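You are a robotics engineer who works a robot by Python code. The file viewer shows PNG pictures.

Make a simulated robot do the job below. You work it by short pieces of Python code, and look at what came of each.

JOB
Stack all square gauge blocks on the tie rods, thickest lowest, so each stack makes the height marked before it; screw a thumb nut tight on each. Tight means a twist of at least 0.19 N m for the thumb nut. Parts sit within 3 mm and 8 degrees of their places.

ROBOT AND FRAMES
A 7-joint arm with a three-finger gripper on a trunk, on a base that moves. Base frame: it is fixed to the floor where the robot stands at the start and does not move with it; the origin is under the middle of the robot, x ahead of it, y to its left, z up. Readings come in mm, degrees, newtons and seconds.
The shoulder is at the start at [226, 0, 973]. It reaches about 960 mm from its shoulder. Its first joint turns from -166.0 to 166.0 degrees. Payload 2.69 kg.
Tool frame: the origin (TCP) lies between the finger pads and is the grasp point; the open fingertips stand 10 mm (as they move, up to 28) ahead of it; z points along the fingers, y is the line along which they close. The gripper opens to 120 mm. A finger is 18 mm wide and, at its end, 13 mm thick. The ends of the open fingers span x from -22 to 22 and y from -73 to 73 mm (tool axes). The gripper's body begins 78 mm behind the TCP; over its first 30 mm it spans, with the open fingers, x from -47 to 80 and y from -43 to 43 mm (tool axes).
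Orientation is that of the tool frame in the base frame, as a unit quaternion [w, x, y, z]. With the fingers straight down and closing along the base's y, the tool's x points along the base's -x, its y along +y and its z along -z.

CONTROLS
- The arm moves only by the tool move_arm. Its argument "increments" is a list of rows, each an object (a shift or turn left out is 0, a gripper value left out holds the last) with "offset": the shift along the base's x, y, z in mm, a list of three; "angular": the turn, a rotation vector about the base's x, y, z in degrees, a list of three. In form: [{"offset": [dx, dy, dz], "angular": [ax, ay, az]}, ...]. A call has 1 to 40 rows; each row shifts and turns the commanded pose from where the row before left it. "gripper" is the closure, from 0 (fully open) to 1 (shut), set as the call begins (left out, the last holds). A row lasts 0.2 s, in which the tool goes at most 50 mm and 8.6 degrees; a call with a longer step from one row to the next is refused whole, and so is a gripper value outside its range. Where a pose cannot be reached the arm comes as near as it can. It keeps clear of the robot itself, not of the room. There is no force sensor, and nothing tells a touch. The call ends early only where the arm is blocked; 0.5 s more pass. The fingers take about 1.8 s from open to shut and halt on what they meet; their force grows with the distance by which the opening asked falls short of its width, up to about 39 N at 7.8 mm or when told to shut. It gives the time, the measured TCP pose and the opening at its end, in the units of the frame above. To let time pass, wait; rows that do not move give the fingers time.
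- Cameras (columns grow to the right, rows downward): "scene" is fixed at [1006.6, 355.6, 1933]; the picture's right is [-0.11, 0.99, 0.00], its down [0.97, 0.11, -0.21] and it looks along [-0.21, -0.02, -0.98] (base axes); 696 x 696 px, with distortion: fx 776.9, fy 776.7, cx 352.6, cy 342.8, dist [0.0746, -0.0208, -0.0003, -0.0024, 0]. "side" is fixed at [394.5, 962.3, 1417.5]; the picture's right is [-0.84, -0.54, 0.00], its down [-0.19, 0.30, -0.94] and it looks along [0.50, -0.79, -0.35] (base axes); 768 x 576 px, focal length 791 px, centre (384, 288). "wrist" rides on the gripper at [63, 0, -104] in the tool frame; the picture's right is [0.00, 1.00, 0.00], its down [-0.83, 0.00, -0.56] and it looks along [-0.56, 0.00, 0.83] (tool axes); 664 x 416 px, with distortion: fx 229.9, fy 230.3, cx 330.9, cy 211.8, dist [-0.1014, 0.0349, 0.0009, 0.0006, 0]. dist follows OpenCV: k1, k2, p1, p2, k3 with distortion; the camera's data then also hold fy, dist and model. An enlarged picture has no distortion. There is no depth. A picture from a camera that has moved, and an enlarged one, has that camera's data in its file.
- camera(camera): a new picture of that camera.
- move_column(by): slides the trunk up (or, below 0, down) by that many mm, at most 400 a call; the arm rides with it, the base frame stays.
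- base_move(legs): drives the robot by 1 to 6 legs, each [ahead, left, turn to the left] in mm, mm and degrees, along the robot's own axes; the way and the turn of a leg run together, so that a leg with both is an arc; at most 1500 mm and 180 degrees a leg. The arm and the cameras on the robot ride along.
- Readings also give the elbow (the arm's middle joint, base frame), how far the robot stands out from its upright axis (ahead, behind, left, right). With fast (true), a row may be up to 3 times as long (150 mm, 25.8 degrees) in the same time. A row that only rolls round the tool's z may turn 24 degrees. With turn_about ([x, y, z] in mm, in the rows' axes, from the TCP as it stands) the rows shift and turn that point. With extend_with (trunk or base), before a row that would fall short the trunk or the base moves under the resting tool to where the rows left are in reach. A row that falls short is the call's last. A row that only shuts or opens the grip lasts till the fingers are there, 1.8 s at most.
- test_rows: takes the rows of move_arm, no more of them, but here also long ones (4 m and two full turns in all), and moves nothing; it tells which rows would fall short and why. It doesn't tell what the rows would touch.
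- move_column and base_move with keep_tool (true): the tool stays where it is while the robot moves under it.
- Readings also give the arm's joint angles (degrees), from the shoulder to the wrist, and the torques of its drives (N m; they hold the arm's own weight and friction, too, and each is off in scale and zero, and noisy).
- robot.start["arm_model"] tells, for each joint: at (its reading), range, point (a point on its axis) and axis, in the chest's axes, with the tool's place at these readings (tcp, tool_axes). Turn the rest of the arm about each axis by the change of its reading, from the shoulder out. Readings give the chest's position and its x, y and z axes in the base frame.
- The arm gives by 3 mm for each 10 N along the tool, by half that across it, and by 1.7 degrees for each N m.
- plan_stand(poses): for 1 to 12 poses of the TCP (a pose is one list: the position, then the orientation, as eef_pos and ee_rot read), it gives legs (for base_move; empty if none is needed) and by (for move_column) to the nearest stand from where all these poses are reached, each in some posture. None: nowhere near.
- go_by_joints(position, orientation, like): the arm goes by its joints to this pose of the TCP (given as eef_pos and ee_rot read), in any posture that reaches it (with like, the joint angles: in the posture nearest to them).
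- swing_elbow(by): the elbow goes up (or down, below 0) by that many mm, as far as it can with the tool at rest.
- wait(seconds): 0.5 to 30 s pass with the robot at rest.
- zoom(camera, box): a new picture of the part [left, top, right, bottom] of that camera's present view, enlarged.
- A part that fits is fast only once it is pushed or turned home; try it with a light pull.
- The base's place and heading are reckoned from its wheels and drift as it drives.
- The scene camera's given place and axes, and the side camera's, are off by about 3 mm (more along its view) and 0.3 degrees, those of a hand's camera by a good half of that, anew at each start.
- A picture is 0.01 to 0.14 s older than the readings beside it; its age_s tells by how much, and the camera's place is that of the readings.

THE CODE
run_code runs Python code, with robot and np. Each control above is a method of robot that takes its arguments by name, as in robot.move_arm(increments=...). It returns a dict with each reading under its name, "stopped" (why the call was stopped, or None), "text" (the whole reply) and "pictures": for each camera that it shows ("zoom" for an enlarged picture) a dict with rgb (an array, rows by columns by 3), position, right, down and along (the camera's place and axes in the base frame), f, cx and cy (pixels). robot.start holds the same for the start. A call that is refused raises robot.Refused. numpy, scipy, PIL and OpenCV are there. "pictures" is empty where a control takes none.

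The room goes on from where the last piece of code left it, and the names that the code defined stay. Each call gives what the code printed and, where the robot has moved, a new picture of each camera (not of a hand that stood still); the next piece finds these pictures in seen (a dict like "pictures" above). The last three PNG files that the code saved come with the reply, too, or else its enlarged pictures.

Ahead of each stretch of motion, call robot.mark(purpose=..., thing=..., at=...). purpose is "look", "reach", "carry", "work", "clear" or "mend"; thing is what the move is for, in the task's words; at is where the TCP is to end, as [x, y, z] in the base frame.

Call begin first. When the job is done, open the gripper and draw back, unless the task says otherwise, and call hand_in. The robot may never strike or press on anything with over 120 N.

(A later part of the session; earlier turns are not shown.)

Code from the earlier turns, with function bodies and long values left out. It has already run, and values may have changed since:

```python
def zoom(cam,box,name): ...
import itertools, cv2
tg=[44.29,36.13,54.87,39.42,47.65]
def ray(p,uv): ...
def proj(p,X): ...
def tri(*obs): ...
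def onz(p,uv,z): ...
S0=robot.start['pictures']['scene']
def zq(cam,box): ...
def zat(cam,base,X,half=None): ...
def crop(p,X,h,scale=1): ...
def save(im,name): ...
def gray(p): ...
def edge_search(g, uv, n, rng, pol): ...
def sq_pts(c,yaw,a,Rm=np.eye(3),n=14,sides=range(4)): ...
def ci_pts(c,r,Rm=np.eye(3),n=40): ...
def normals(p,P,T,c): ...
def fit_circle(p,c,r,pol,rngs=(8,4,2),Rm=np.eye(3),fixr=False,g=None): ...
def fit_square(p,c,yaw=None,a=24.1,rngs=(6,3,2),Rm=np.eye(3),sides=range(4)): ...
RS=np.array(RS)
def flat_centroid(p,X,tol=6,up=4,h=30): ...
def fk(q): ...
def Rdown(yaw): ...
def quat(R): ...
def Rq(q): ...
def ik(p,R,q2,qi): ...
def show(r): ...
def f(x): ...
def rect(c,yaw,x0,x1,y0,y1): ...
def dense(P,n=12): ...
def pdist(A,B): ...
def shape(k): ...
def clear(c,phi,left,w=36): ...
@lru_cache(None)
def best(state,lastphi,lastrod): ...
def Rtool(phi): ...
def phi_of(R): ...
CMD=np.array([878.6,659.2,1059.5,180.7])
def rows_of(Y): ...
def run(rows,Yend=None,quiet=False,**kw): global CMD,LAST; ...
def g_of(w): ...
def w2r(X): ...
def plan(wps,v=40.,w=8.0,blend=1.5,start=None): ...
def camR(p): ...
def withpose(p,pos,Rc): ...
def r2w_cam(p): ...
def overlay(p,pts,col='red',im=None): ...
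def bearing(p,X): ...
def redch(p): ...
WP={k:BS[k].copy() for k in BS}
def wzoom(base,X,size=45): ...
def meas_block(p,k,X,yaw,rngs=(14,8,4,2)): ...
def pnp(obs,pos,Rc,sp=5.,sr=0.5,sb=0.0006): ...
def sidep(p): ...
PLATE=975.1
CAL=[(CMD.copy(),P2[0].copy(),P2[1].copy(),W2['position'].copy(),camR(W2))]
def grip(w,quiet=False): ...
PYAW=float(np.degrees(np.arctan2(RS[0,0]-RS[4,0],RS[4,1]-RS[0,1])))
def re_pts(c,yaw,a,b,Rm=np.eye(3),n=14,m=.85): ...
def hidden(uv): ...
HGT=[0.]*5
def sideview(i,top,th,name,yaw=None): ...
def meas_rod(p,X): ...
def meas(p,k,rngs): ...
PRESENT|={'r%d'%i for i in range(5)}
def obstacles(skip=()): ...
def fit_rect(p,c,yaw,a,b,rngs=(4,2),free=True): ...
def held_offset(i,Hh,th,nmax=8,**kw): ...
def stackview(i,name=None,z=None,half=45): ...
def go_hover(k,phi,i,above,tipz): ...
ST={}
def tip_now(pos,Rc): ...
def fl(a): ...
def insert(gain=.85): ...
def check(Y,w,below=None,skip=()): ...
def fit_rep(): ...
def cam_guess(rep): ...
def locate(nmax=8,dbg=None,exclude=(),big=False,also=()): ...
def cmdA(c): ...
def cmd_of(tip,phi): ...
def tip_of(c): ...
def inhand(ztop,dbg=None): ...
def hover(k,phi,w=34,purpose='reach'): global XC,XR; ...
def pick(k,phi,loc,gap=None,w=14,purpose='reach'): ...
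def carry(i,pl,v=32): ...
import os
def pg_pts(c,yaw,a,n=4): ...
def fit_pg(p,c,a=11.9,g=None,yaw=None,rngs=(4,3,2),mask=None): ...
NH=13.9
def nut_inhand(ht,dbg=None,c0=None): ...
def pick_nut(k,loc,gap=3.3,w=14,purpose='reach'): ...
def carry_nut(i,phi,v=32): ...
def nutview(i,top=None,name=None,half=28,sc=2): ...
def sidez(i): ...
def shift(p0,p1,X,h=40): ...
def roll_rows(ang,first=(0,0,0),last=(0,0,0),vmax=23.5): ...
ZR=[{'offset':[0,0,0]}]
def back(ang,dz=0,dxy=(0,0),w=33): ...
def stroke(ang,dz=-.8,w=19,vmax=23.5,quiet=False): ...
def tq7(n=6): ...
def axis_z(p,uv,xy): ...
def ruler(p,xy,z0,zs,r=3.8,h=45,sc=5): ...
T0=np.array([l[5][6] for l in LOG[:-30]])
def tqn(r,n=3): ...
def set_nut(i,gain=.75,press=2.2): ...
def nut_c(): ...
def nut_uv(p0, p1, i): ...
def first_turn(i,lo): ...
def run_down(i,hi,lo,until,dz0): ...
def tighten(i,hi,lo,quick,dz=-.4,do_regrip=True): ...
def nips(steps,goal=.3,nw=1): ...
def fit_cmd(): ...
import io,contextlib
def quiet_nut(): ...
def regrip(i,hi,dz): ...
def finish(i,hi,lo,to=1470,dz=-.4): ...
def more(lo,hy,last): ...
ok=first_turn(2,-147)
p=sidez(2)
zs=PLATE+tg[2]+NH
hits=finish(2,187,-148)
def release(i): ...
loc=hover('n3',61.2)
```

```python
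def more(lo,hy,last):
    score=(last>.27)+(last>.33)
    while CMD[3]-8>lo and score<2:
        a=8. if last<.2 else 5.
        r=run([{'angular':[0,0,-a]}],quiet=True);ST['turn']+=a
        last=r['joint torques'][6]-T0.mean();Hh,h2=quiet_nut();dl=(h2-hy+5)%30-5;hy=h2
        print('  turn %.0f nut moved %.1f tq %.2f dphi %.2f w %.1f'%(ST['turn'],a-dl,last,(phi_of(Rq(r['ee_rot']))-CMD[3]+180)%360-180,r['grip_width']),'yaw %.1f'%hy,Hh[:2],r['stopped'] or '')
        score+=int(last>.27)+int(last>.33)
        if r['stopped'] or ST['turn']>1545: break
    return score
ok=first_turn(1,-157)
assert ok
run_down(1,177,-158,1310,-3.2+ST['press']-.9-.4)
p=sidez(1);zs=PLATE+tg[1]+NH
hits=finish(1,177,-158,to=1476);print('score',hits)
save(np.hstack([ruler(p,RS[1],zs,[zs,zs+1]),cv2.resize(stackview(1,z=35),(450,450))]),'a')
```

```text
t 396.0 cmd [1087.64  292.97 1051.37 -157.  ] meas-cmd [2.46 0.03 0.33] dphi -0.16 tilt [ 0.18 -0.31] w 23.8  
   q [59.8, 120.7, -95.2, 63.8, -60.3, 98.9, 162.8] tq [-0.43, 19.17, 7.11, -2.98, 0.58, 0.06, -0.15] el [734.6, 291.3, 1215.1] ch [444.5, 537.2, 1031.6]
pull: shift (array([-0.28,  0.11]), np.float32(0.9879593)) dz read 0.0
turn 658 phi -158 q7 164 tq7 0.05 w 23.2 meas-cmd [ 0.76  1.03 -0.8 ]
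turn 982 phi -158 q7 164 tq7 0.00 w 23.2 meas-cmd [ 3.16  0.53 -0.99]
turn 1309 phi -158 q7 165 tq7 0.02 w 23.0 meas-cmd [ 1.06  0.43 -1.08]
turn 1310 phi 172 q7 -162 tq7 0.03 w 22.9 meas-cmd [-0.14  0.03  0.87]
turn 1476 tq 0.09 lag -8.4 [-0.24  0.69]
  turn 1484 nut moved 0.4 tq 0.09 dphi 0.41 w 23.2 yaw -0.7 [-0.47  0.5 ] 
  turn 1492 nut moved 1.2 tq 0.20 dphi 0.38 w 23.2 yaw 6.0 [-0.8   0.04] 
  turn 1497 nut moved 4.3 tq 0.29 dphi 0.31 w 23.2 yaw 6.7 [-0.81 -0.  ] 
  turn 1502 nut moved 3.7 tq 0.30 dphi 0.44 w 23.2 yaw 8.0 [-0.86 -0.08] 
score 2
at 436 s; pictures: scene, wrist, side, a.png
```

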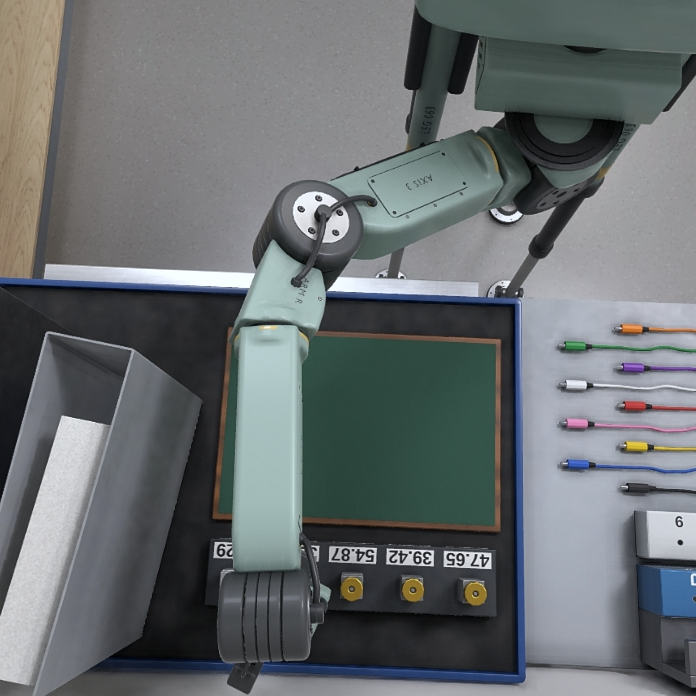

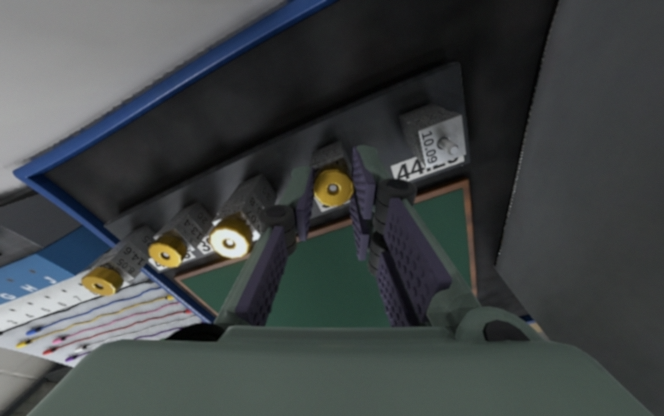

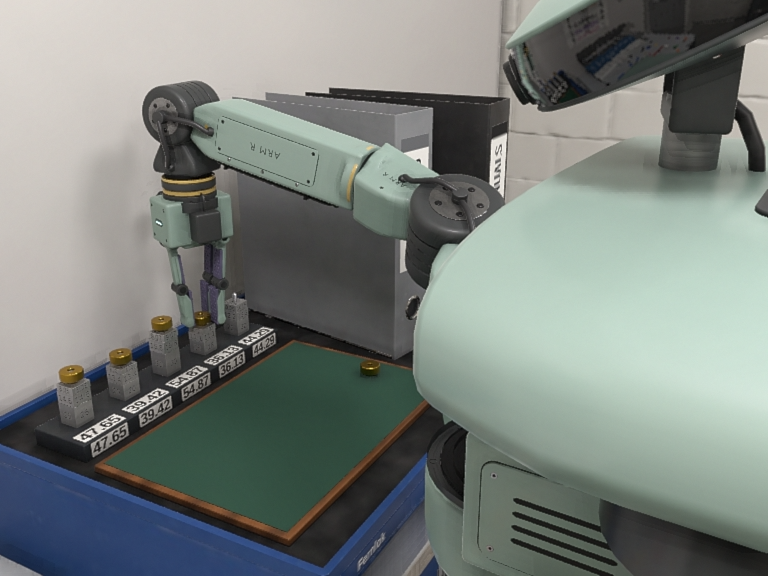

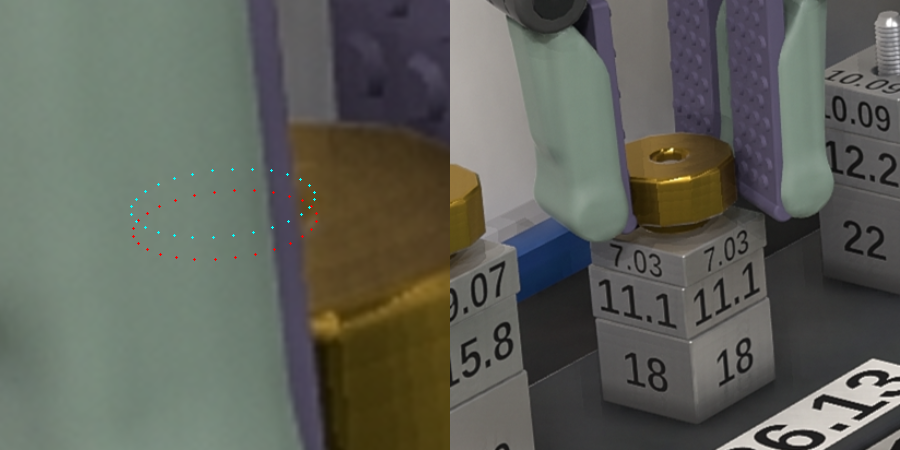

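```python
nips([5],nw=0)
release(1)
CAL.pop()
loc=hover('n0',65.4)
pick_nut('n0',loc,w=10)
d=carry_nut(0,161)
set_nut(0)
nutview(0,ST['top'],'a');os.remove('h.png')
```

```text
nut in hand [-0.87  0.08] yaw 7.7 a 12.10 cost 5.7
nut in hand [-0.88  0.15] yaw 9.0 a 12.11 cost 5.2
  step 5 nut moved 3.7 (sum 3.7) tq [0.33] dphi 0.41 w 23.2 [ 1.76  0.03 -0.53] 
hover n0 17 (11.1, 's1', 0) (9.2, 'n0', 1)
t 441.6 cmd [ 881.3   217.31 1020.07   65.4 ] meas-cmd [ 1.1   1.09 -0.87] dphi -0.41 tilt [ 0.28 -0.23] w 34.5  
   q [98.1, 108.4, -71.8, 100.5, -68.1, 103.3, -56.6] tq [1.0, 15.65, 9.21, -3.09, -0.05, -0.12, -0.14] el [534.6, 197.9, 1159.9] ch [445.1, 537.5, 1034.3]
loc: tip-cmd [  7.71   3.25 -34.81] rot [-0.19 -0.33 -0.26] | vs prior [-0.12 -0.1   0.06] n 1 worst 0.1
loc: tip-cmd [  6.88   3.92 -34.49] rot [-0.1  -0.31 -0.35] | vs prior [0. 0. 0.] n 0 worst None
nut in hand [ 0.3 -0.7] yaw -1.8 a 12.08 cost 6.4
picked n0 w 23.3 gap 3.62
carry 21 (15.2, 'binder', 1) (14.1, 'binder', 0) (14.1, 'binder', 0)
t 447.9 cmd [1091.89  224.35 1072.38  161.  ] meas-cmd [1.21 0.15 0.42] dphi -0.11 tilt [-0.02 -0.11] w 23.3  
   q [55.4, 111.3, -80.0, 46.3, -80.7, 111.6, -165.6] tq [0.89, 22.56, 6.12, -1.21, 0.04, -0.07, -0.11] el [767.4, 286.0, 1172.1] ch [445.2, 537.5, 1033.8]
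["joints allow a turn about the tool's z of: [340.0, 0.0]"]
nut in hand [-0.05 -0.8 ] yaw 0.4 a 11.77 cost 7.7
loc: tip-cmd [  8.44   1.79 -34.27] rot [ 0.   -0.06 -0.23] | vs prior [ 0.14 -0.34  1.13] n 3 worst 0.6
hole bottom - rod tip [ 0.57 -1.36  3.1 ]
nut in hand [-0.05 -0.8 ] yaw 0.5 a 11.77 cost 7.5
loc: tip-cmd [  8.35   2.29 -33.96] rot [ 0.01 -0.07 -0.26] | vs prior [-0.18 -0.01  0.34] n 3 worst 0.4
hole bottom - rod tip [ 0.06  0.17 -4.19]
t 449.9 cmd [1091.46  225.37 1058.47  161.  ] meas-cmd [ 1.54 -1.87  1.33] dphi -0.23 tilt [ 0.09 -0.13] w 23.3  
   q [56.7, 110.3, -79.9, 49.1, -80.6, 110.5, -164.1] tq [0.82, 21.45, 5.77, -0.84, 0.18, 0.04, -0.15] el [760.4, 278.7, 1163.6] ch [445.2, 537.3, 1033.9]
nut in hand [ 0.07 -0.77] yaw 2.5 a 11.79 cost 7.1
loc: tip-cmd [  8.73   1.9  -32.19] rot [ 0.01 -0.06 -0.29] | vs prior [ 0.12 -1.15  0.1 ] n 3 worst 0.3
hole bottom - rod tip [ 0.31 -0.21 -8.73]
press 1.766611841441545
at 450 s; pictures: scene, wrist, side, a.png
```

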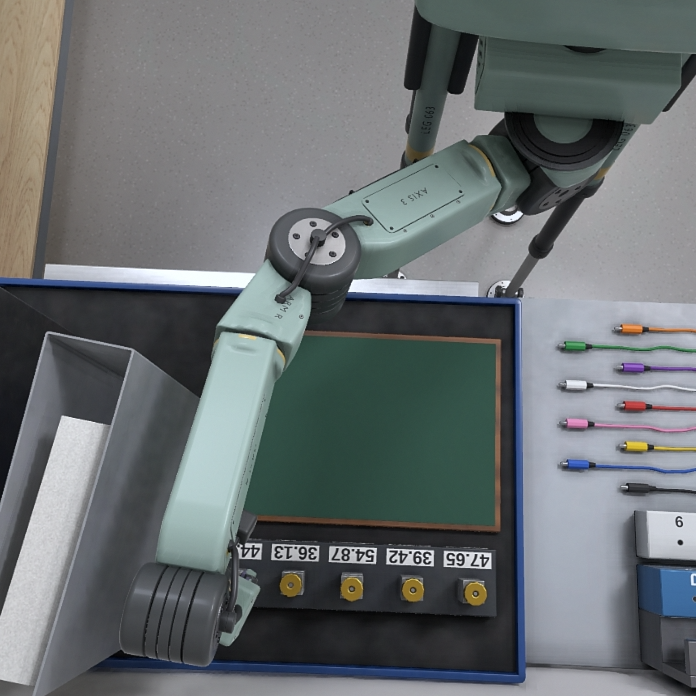

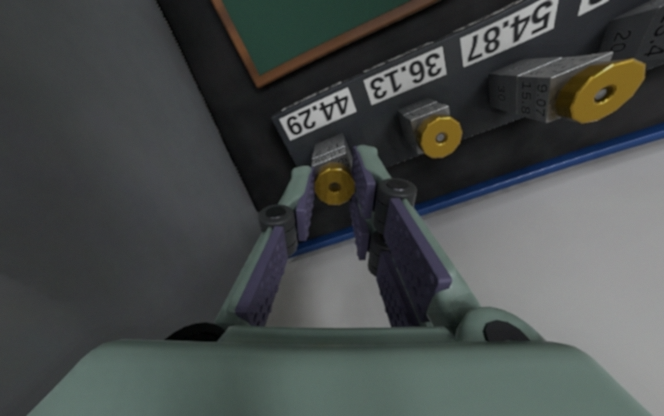

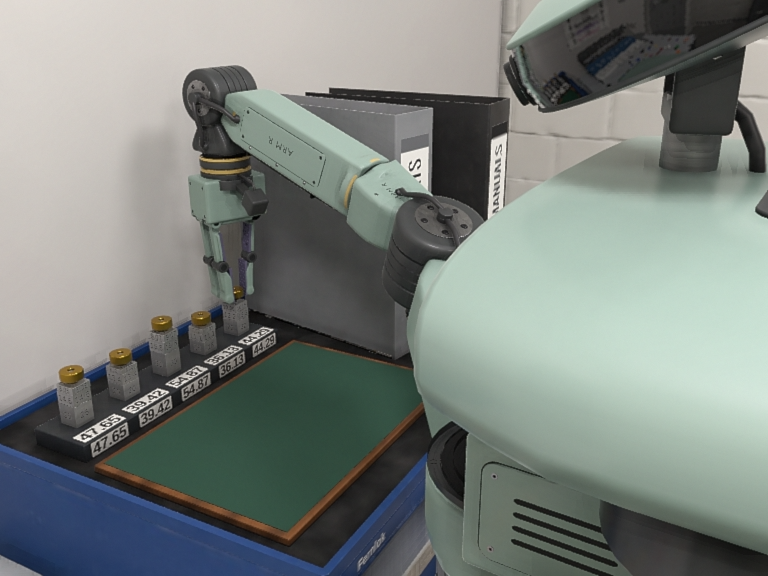

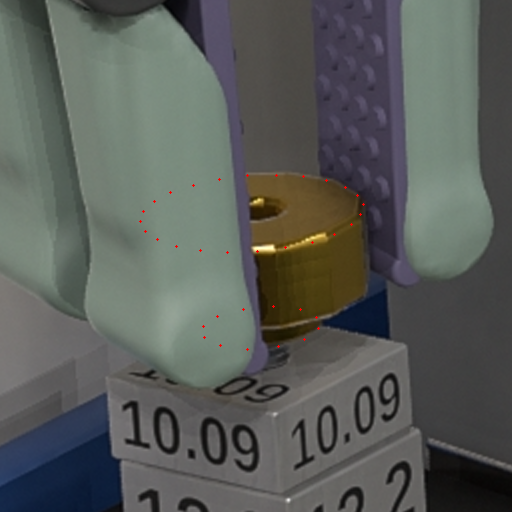

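```python
print(check(np.array([CMD+[0,0,0,a] for a in np.linspace(0,-66-CMD[3],60)]),34,skip=('r0','s0','plate')))
ok=first_turn(0,-66)
assert ok
dz=-3.2+ST['press']-.63-.3
Hh,hy=quiet_nut()
for n in range(5):
    ang=min(230,1345-ST['turn'])
    r=back(230,dz=dz);assert not r['stopped']
    pred=(hy-230+15)%30-15
    r=stroke(ang,dz=-ang/720,w=10,quiet=True);assert not r['stopped']
    Hh,hy=quiet_nut();ST['turn']+=ang+((pred-hy+15)%30-15);dz=-ang/720
    print('turn %.0f phi %.0f q7 %.0f tq7 %.2f w %.1f pred %.1f hy %.1f'%(ST['turn'],CMD[3],r['joint angles'][6],r['joint torques'][6]-T0.mean(),r['grip_width'],pred,hy),'meas-cmd',np.array(r['eef_pos'])-CMD[:3])
    if ST['turn']>1300: break
p=sidez(0);zs=PLATE+tg[0]+NH
save(np.hstack([cv2.resize(ST['pull'],(900,450)),ruler(p,RS[0],zs,[zs,zs+1])]),'a')
```

```text
(12.2, 'binder', 58)
t 452.9 cmd [1092.14  226.13 1058.47  -66.  ] meas-cmd [ 2.06 -0.23  0.93] dphi -0.33 tilt [ 0.1  -0.06] w 23.3  
   q [57.1, 115.5, -91.2, 49.2, -69.6, 105.3, 61.6] tq [0.09, 21.17, 6.08, -1.04, 0.43, 0.31, -0.14] el [752.8, 286.8, 1187.8] ch [445.2, 537.3, 1033.9]
pull: shift (array([-0.06,  0.02]), np.float32(0.99100274)) dz read 0.0
turn 457 phi -66 q7 62 tq7 0.01 w 23.3 pred 8.3 hy 8.8 meas-cmd [ 2.86  0.27 -1.49]
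turn 686 phi -66 q7 62 tq7 0.00 w 23.2 pred -11.2 hy -11.0 meas-cmd [ 2.46 -0.83 -0.05]
turn 916 phi -66 q7 62 tq7 -0.02 w 23.3 pred -1.0 hy -0.9 meas-cmd [ 1.66 -1.33 -0.71]
turn 1147 phi -66 q7 62 tq7 0.02 w 23.2 pred 9.1 hy 7.8 meas-cmd [ 1.86 -0.23  0.03]
turn 1350 phi -34 q7 30 tq7 -0.04 w 23.2 pred -12.2 hy 12.9 meas-cmd [ 0.86 -0.13 -1.87]
at 489 s; pictures: scene, wrist, side, a.png
```

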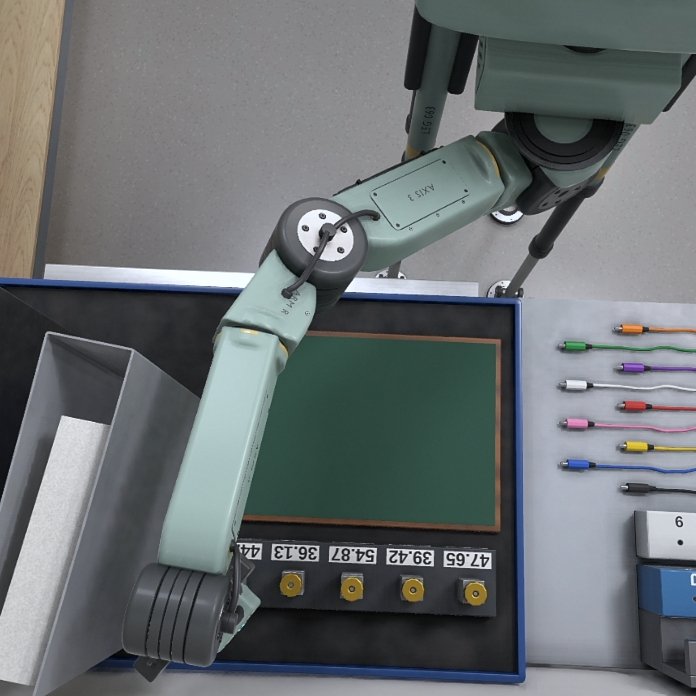

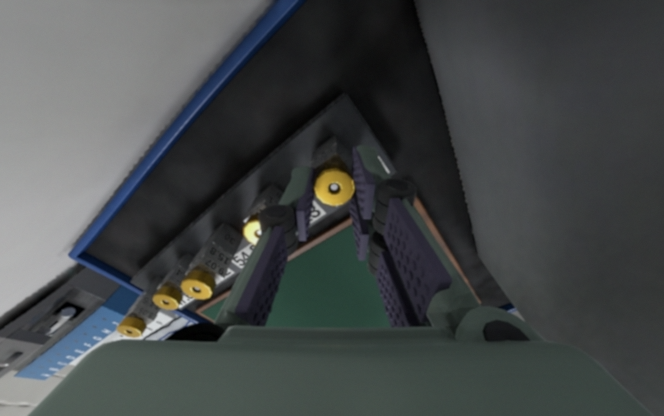

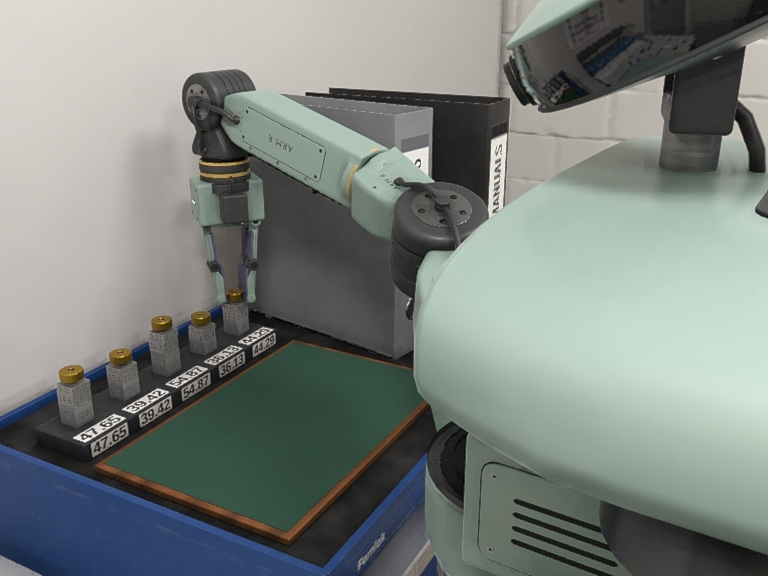

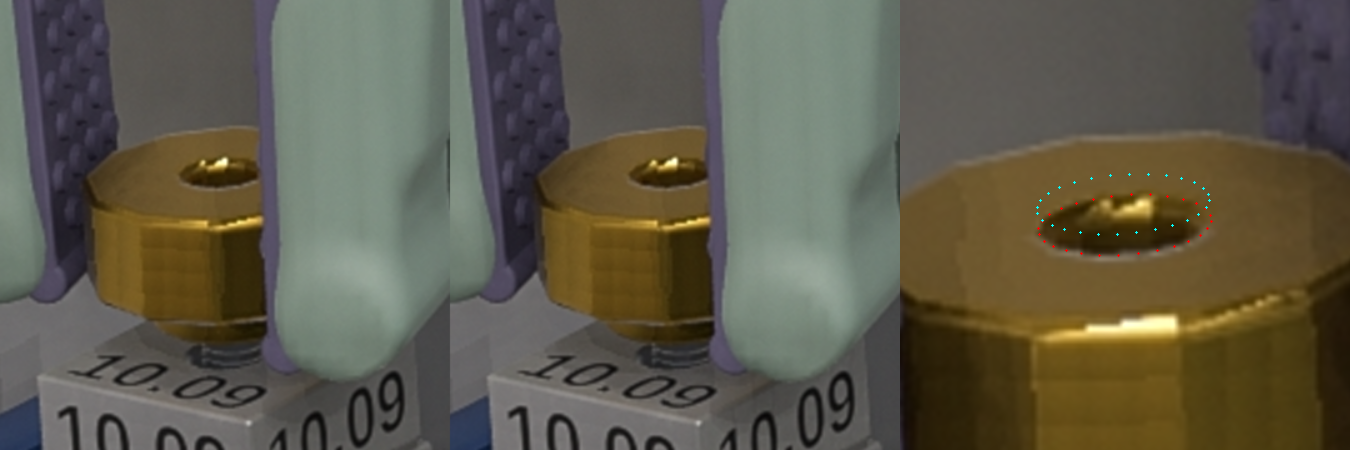

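```python
hits=finish(0,164,-66,to=1476,dz=-.4);print('score',hits,CMD)
stackview(0,'a',z=35);
```

```text
turn 1476 tq 0.19 lag -10.1 [-0.57  0.09]
  turn 1484 nut moved 5.9 tq 0.14 dphi 0.33 w 23.4 yaw -8.0 [-0.49  0.05] 
  turn 1492 nut moved 6.7 tq 0.33 dphi 0.30 w 23.4 yaw -6.7 [-0.62 -0.07] 
score 2 [1092.14  226.13 1055.77   16.38]
at 496 s; pictures: scene, wrist, side, a.png
```

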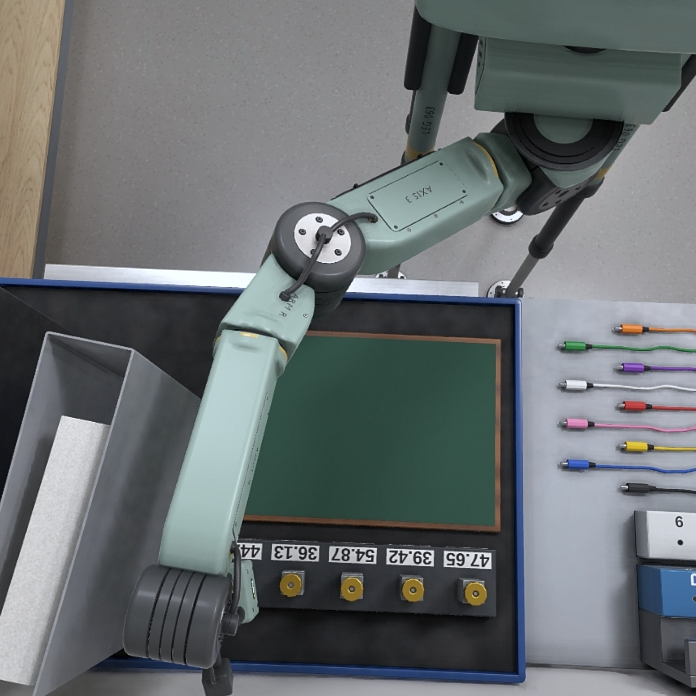

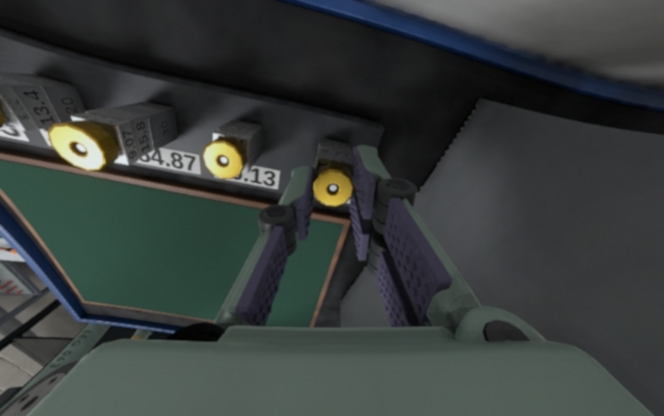

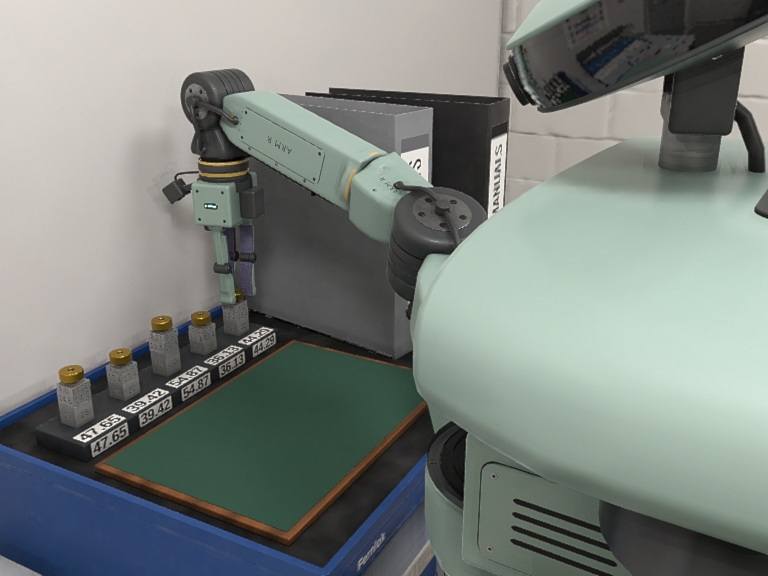

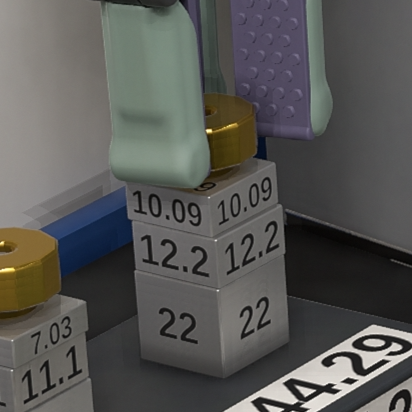

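```python
nips([5,5],goal=.33,nw=0);stackview(0,'a',z=35);
```

```text
nut in hand [-0.61  0.04] yaw -6.4 a 12.03 cost 7.0
nut in hand [-0.53  0.09] yaw -5.5 a 12.06 cost 7.0
  step 5 nut moved 4.1 (sum 4.1) tq [0.31] dphi 0.79 w 23.7 [ 3.46  0.27 -0.37] 
nut in hand [-0.67  0.09] yaw -4.3 a 12.05 cost 5.6
  step 5 nut moved 3.8 (sum 7.9) tq [0.34] dphi 0.61 w 23.7 [ 3.66  0.27 -0.37]
at 497 s; pictures: scene, wrist, side, a.png
```

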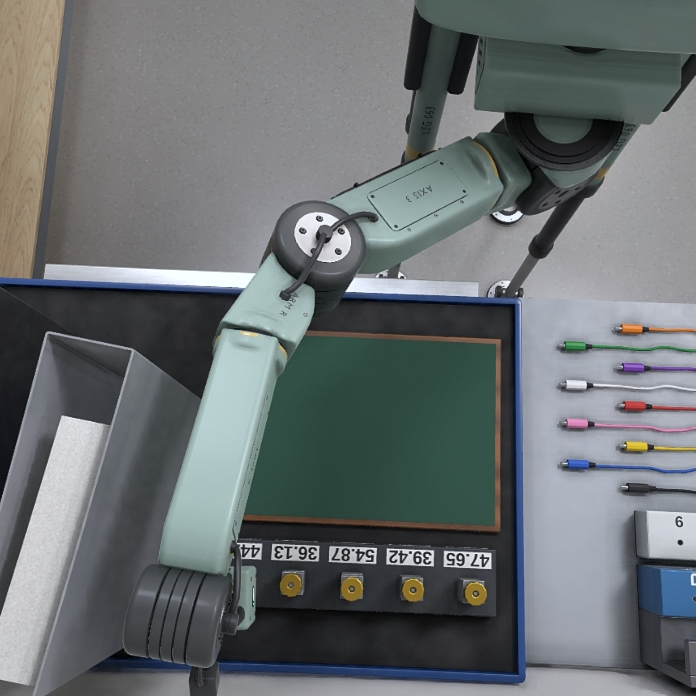

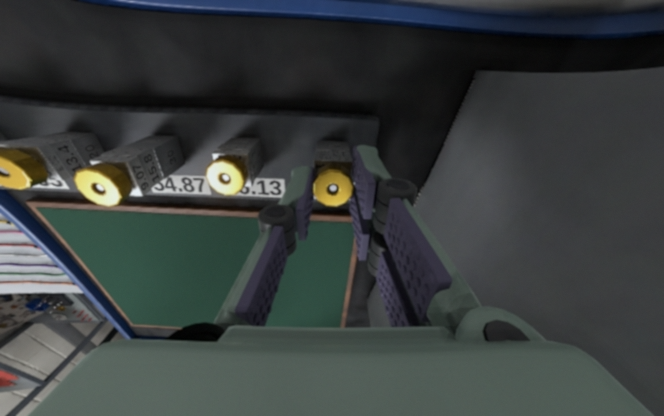

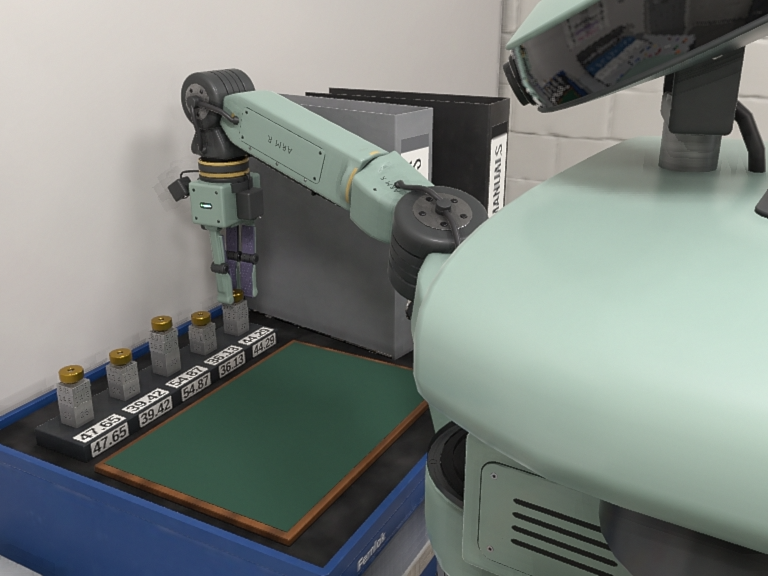

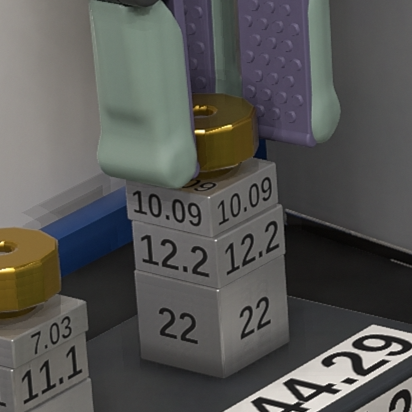

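```python
release(0)
Y=plan([np.r_[CMD[:2],CMD[2]+34,CMD[3],30],np.r_[CMD[0]-70,CMD[1]+35,CMD[2]+38,CMD[3]],[850,400,1100,CMD[3]+10]],v=40)
print(check(Y[2:],120),robot.test_rows(increments=rows_of(Y))['text'])
robot.mark(purpose='clear',thing='thumb nut',at=[850.,400.,1100.])
r=run(rows_of(Y),gripper=0.)
ims=[stackview(i,z=33,half=42) for i in (4,3,2,1,0)];save(np.hstack(ims),'a')
p=zq('scene',[200,520,510,630]);save(p['rgb'][200:500],'b')
t=[]
for i in (4,3,2,1,0):
    zs=PLATE+tg[i]+NH;t.append(ruler(sidez(i),RS[i],zs,[zs,zs+1],h=30,sc=4))
save(np.hstack(t),'c')
for i in range(5):
    q=zat('scene',S0,WP['l%d'%i]);c,yw,a,b,inl=fit_rect(q,WP['l%d'%i],PYAW,18,56);print('label',i,c-WP['l%d'%i],round(yw,2))
```

```text
(21.9, 'wall', 0) every row is in reach
t 500.7 cmd [ 850.    400.   1100.     16.38] meas-cmd [ 1.   0.3 -1.7] dphi -0.29 tilt [ 0.26 -0.19] w 120.0  
   q [89.4, 111.5, -53.1, 114.1, -53.2, 111.0, 23.6] tq [0.65, 11.98, 6.69, -4.27, -0.07, -0.17, -0.26] el [581.1, 214.3, 1183.7] ch [443.9, 538.4, 1032.3]
label 0 [-0.11  0.17  0.  ] 4.07
label 1 [-0.17  0.15  0.  ] 4.08
label 2 [-0.02  0.21  0.  ] 4.07
label 3 [-0.02  0.27  0.  ] 4.08
label 4 [-0.03  0.23  0.  ] 4.08
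at 501 s; pictures: scene, wrist, side, a.png, b.png, c.png
```

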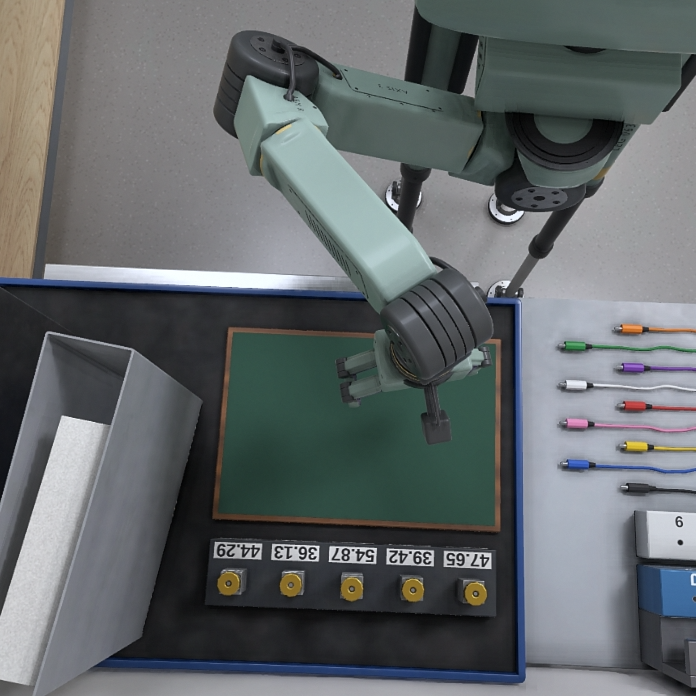

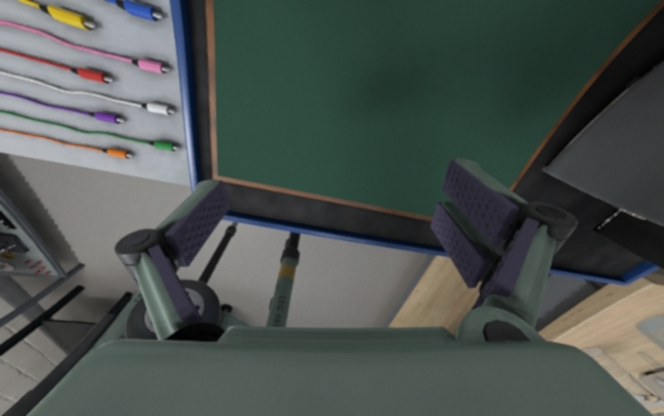

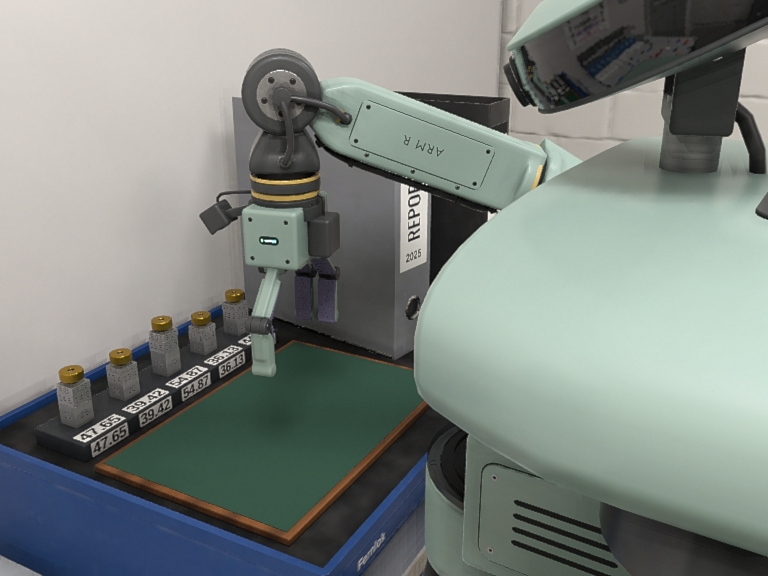

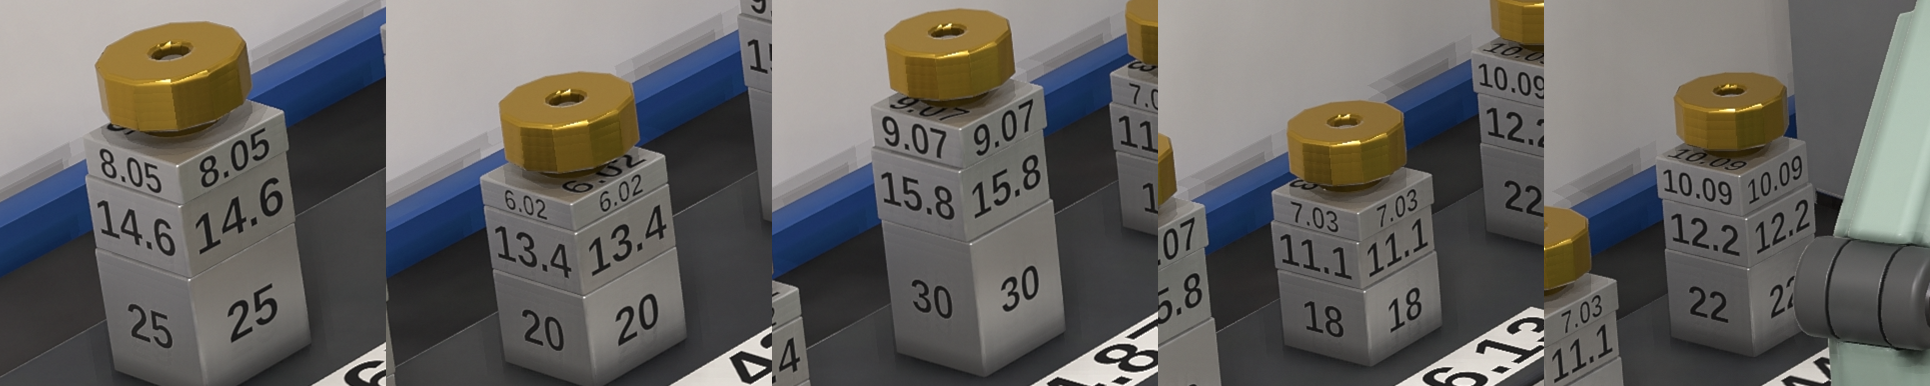

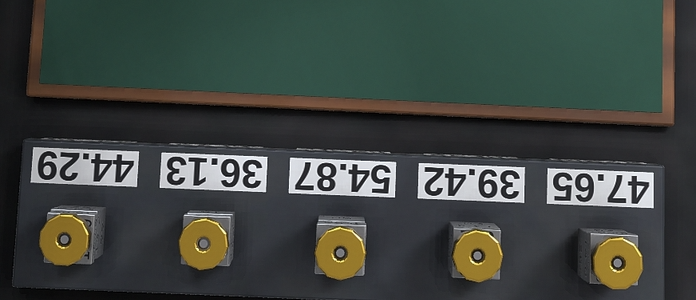

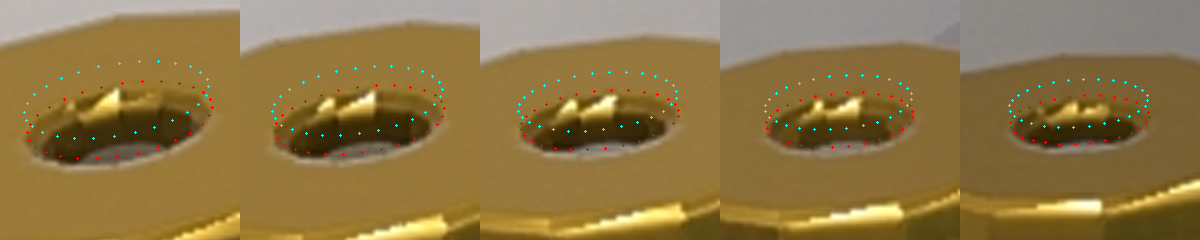

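Request:
hand_in()

```text
Handed in.
```

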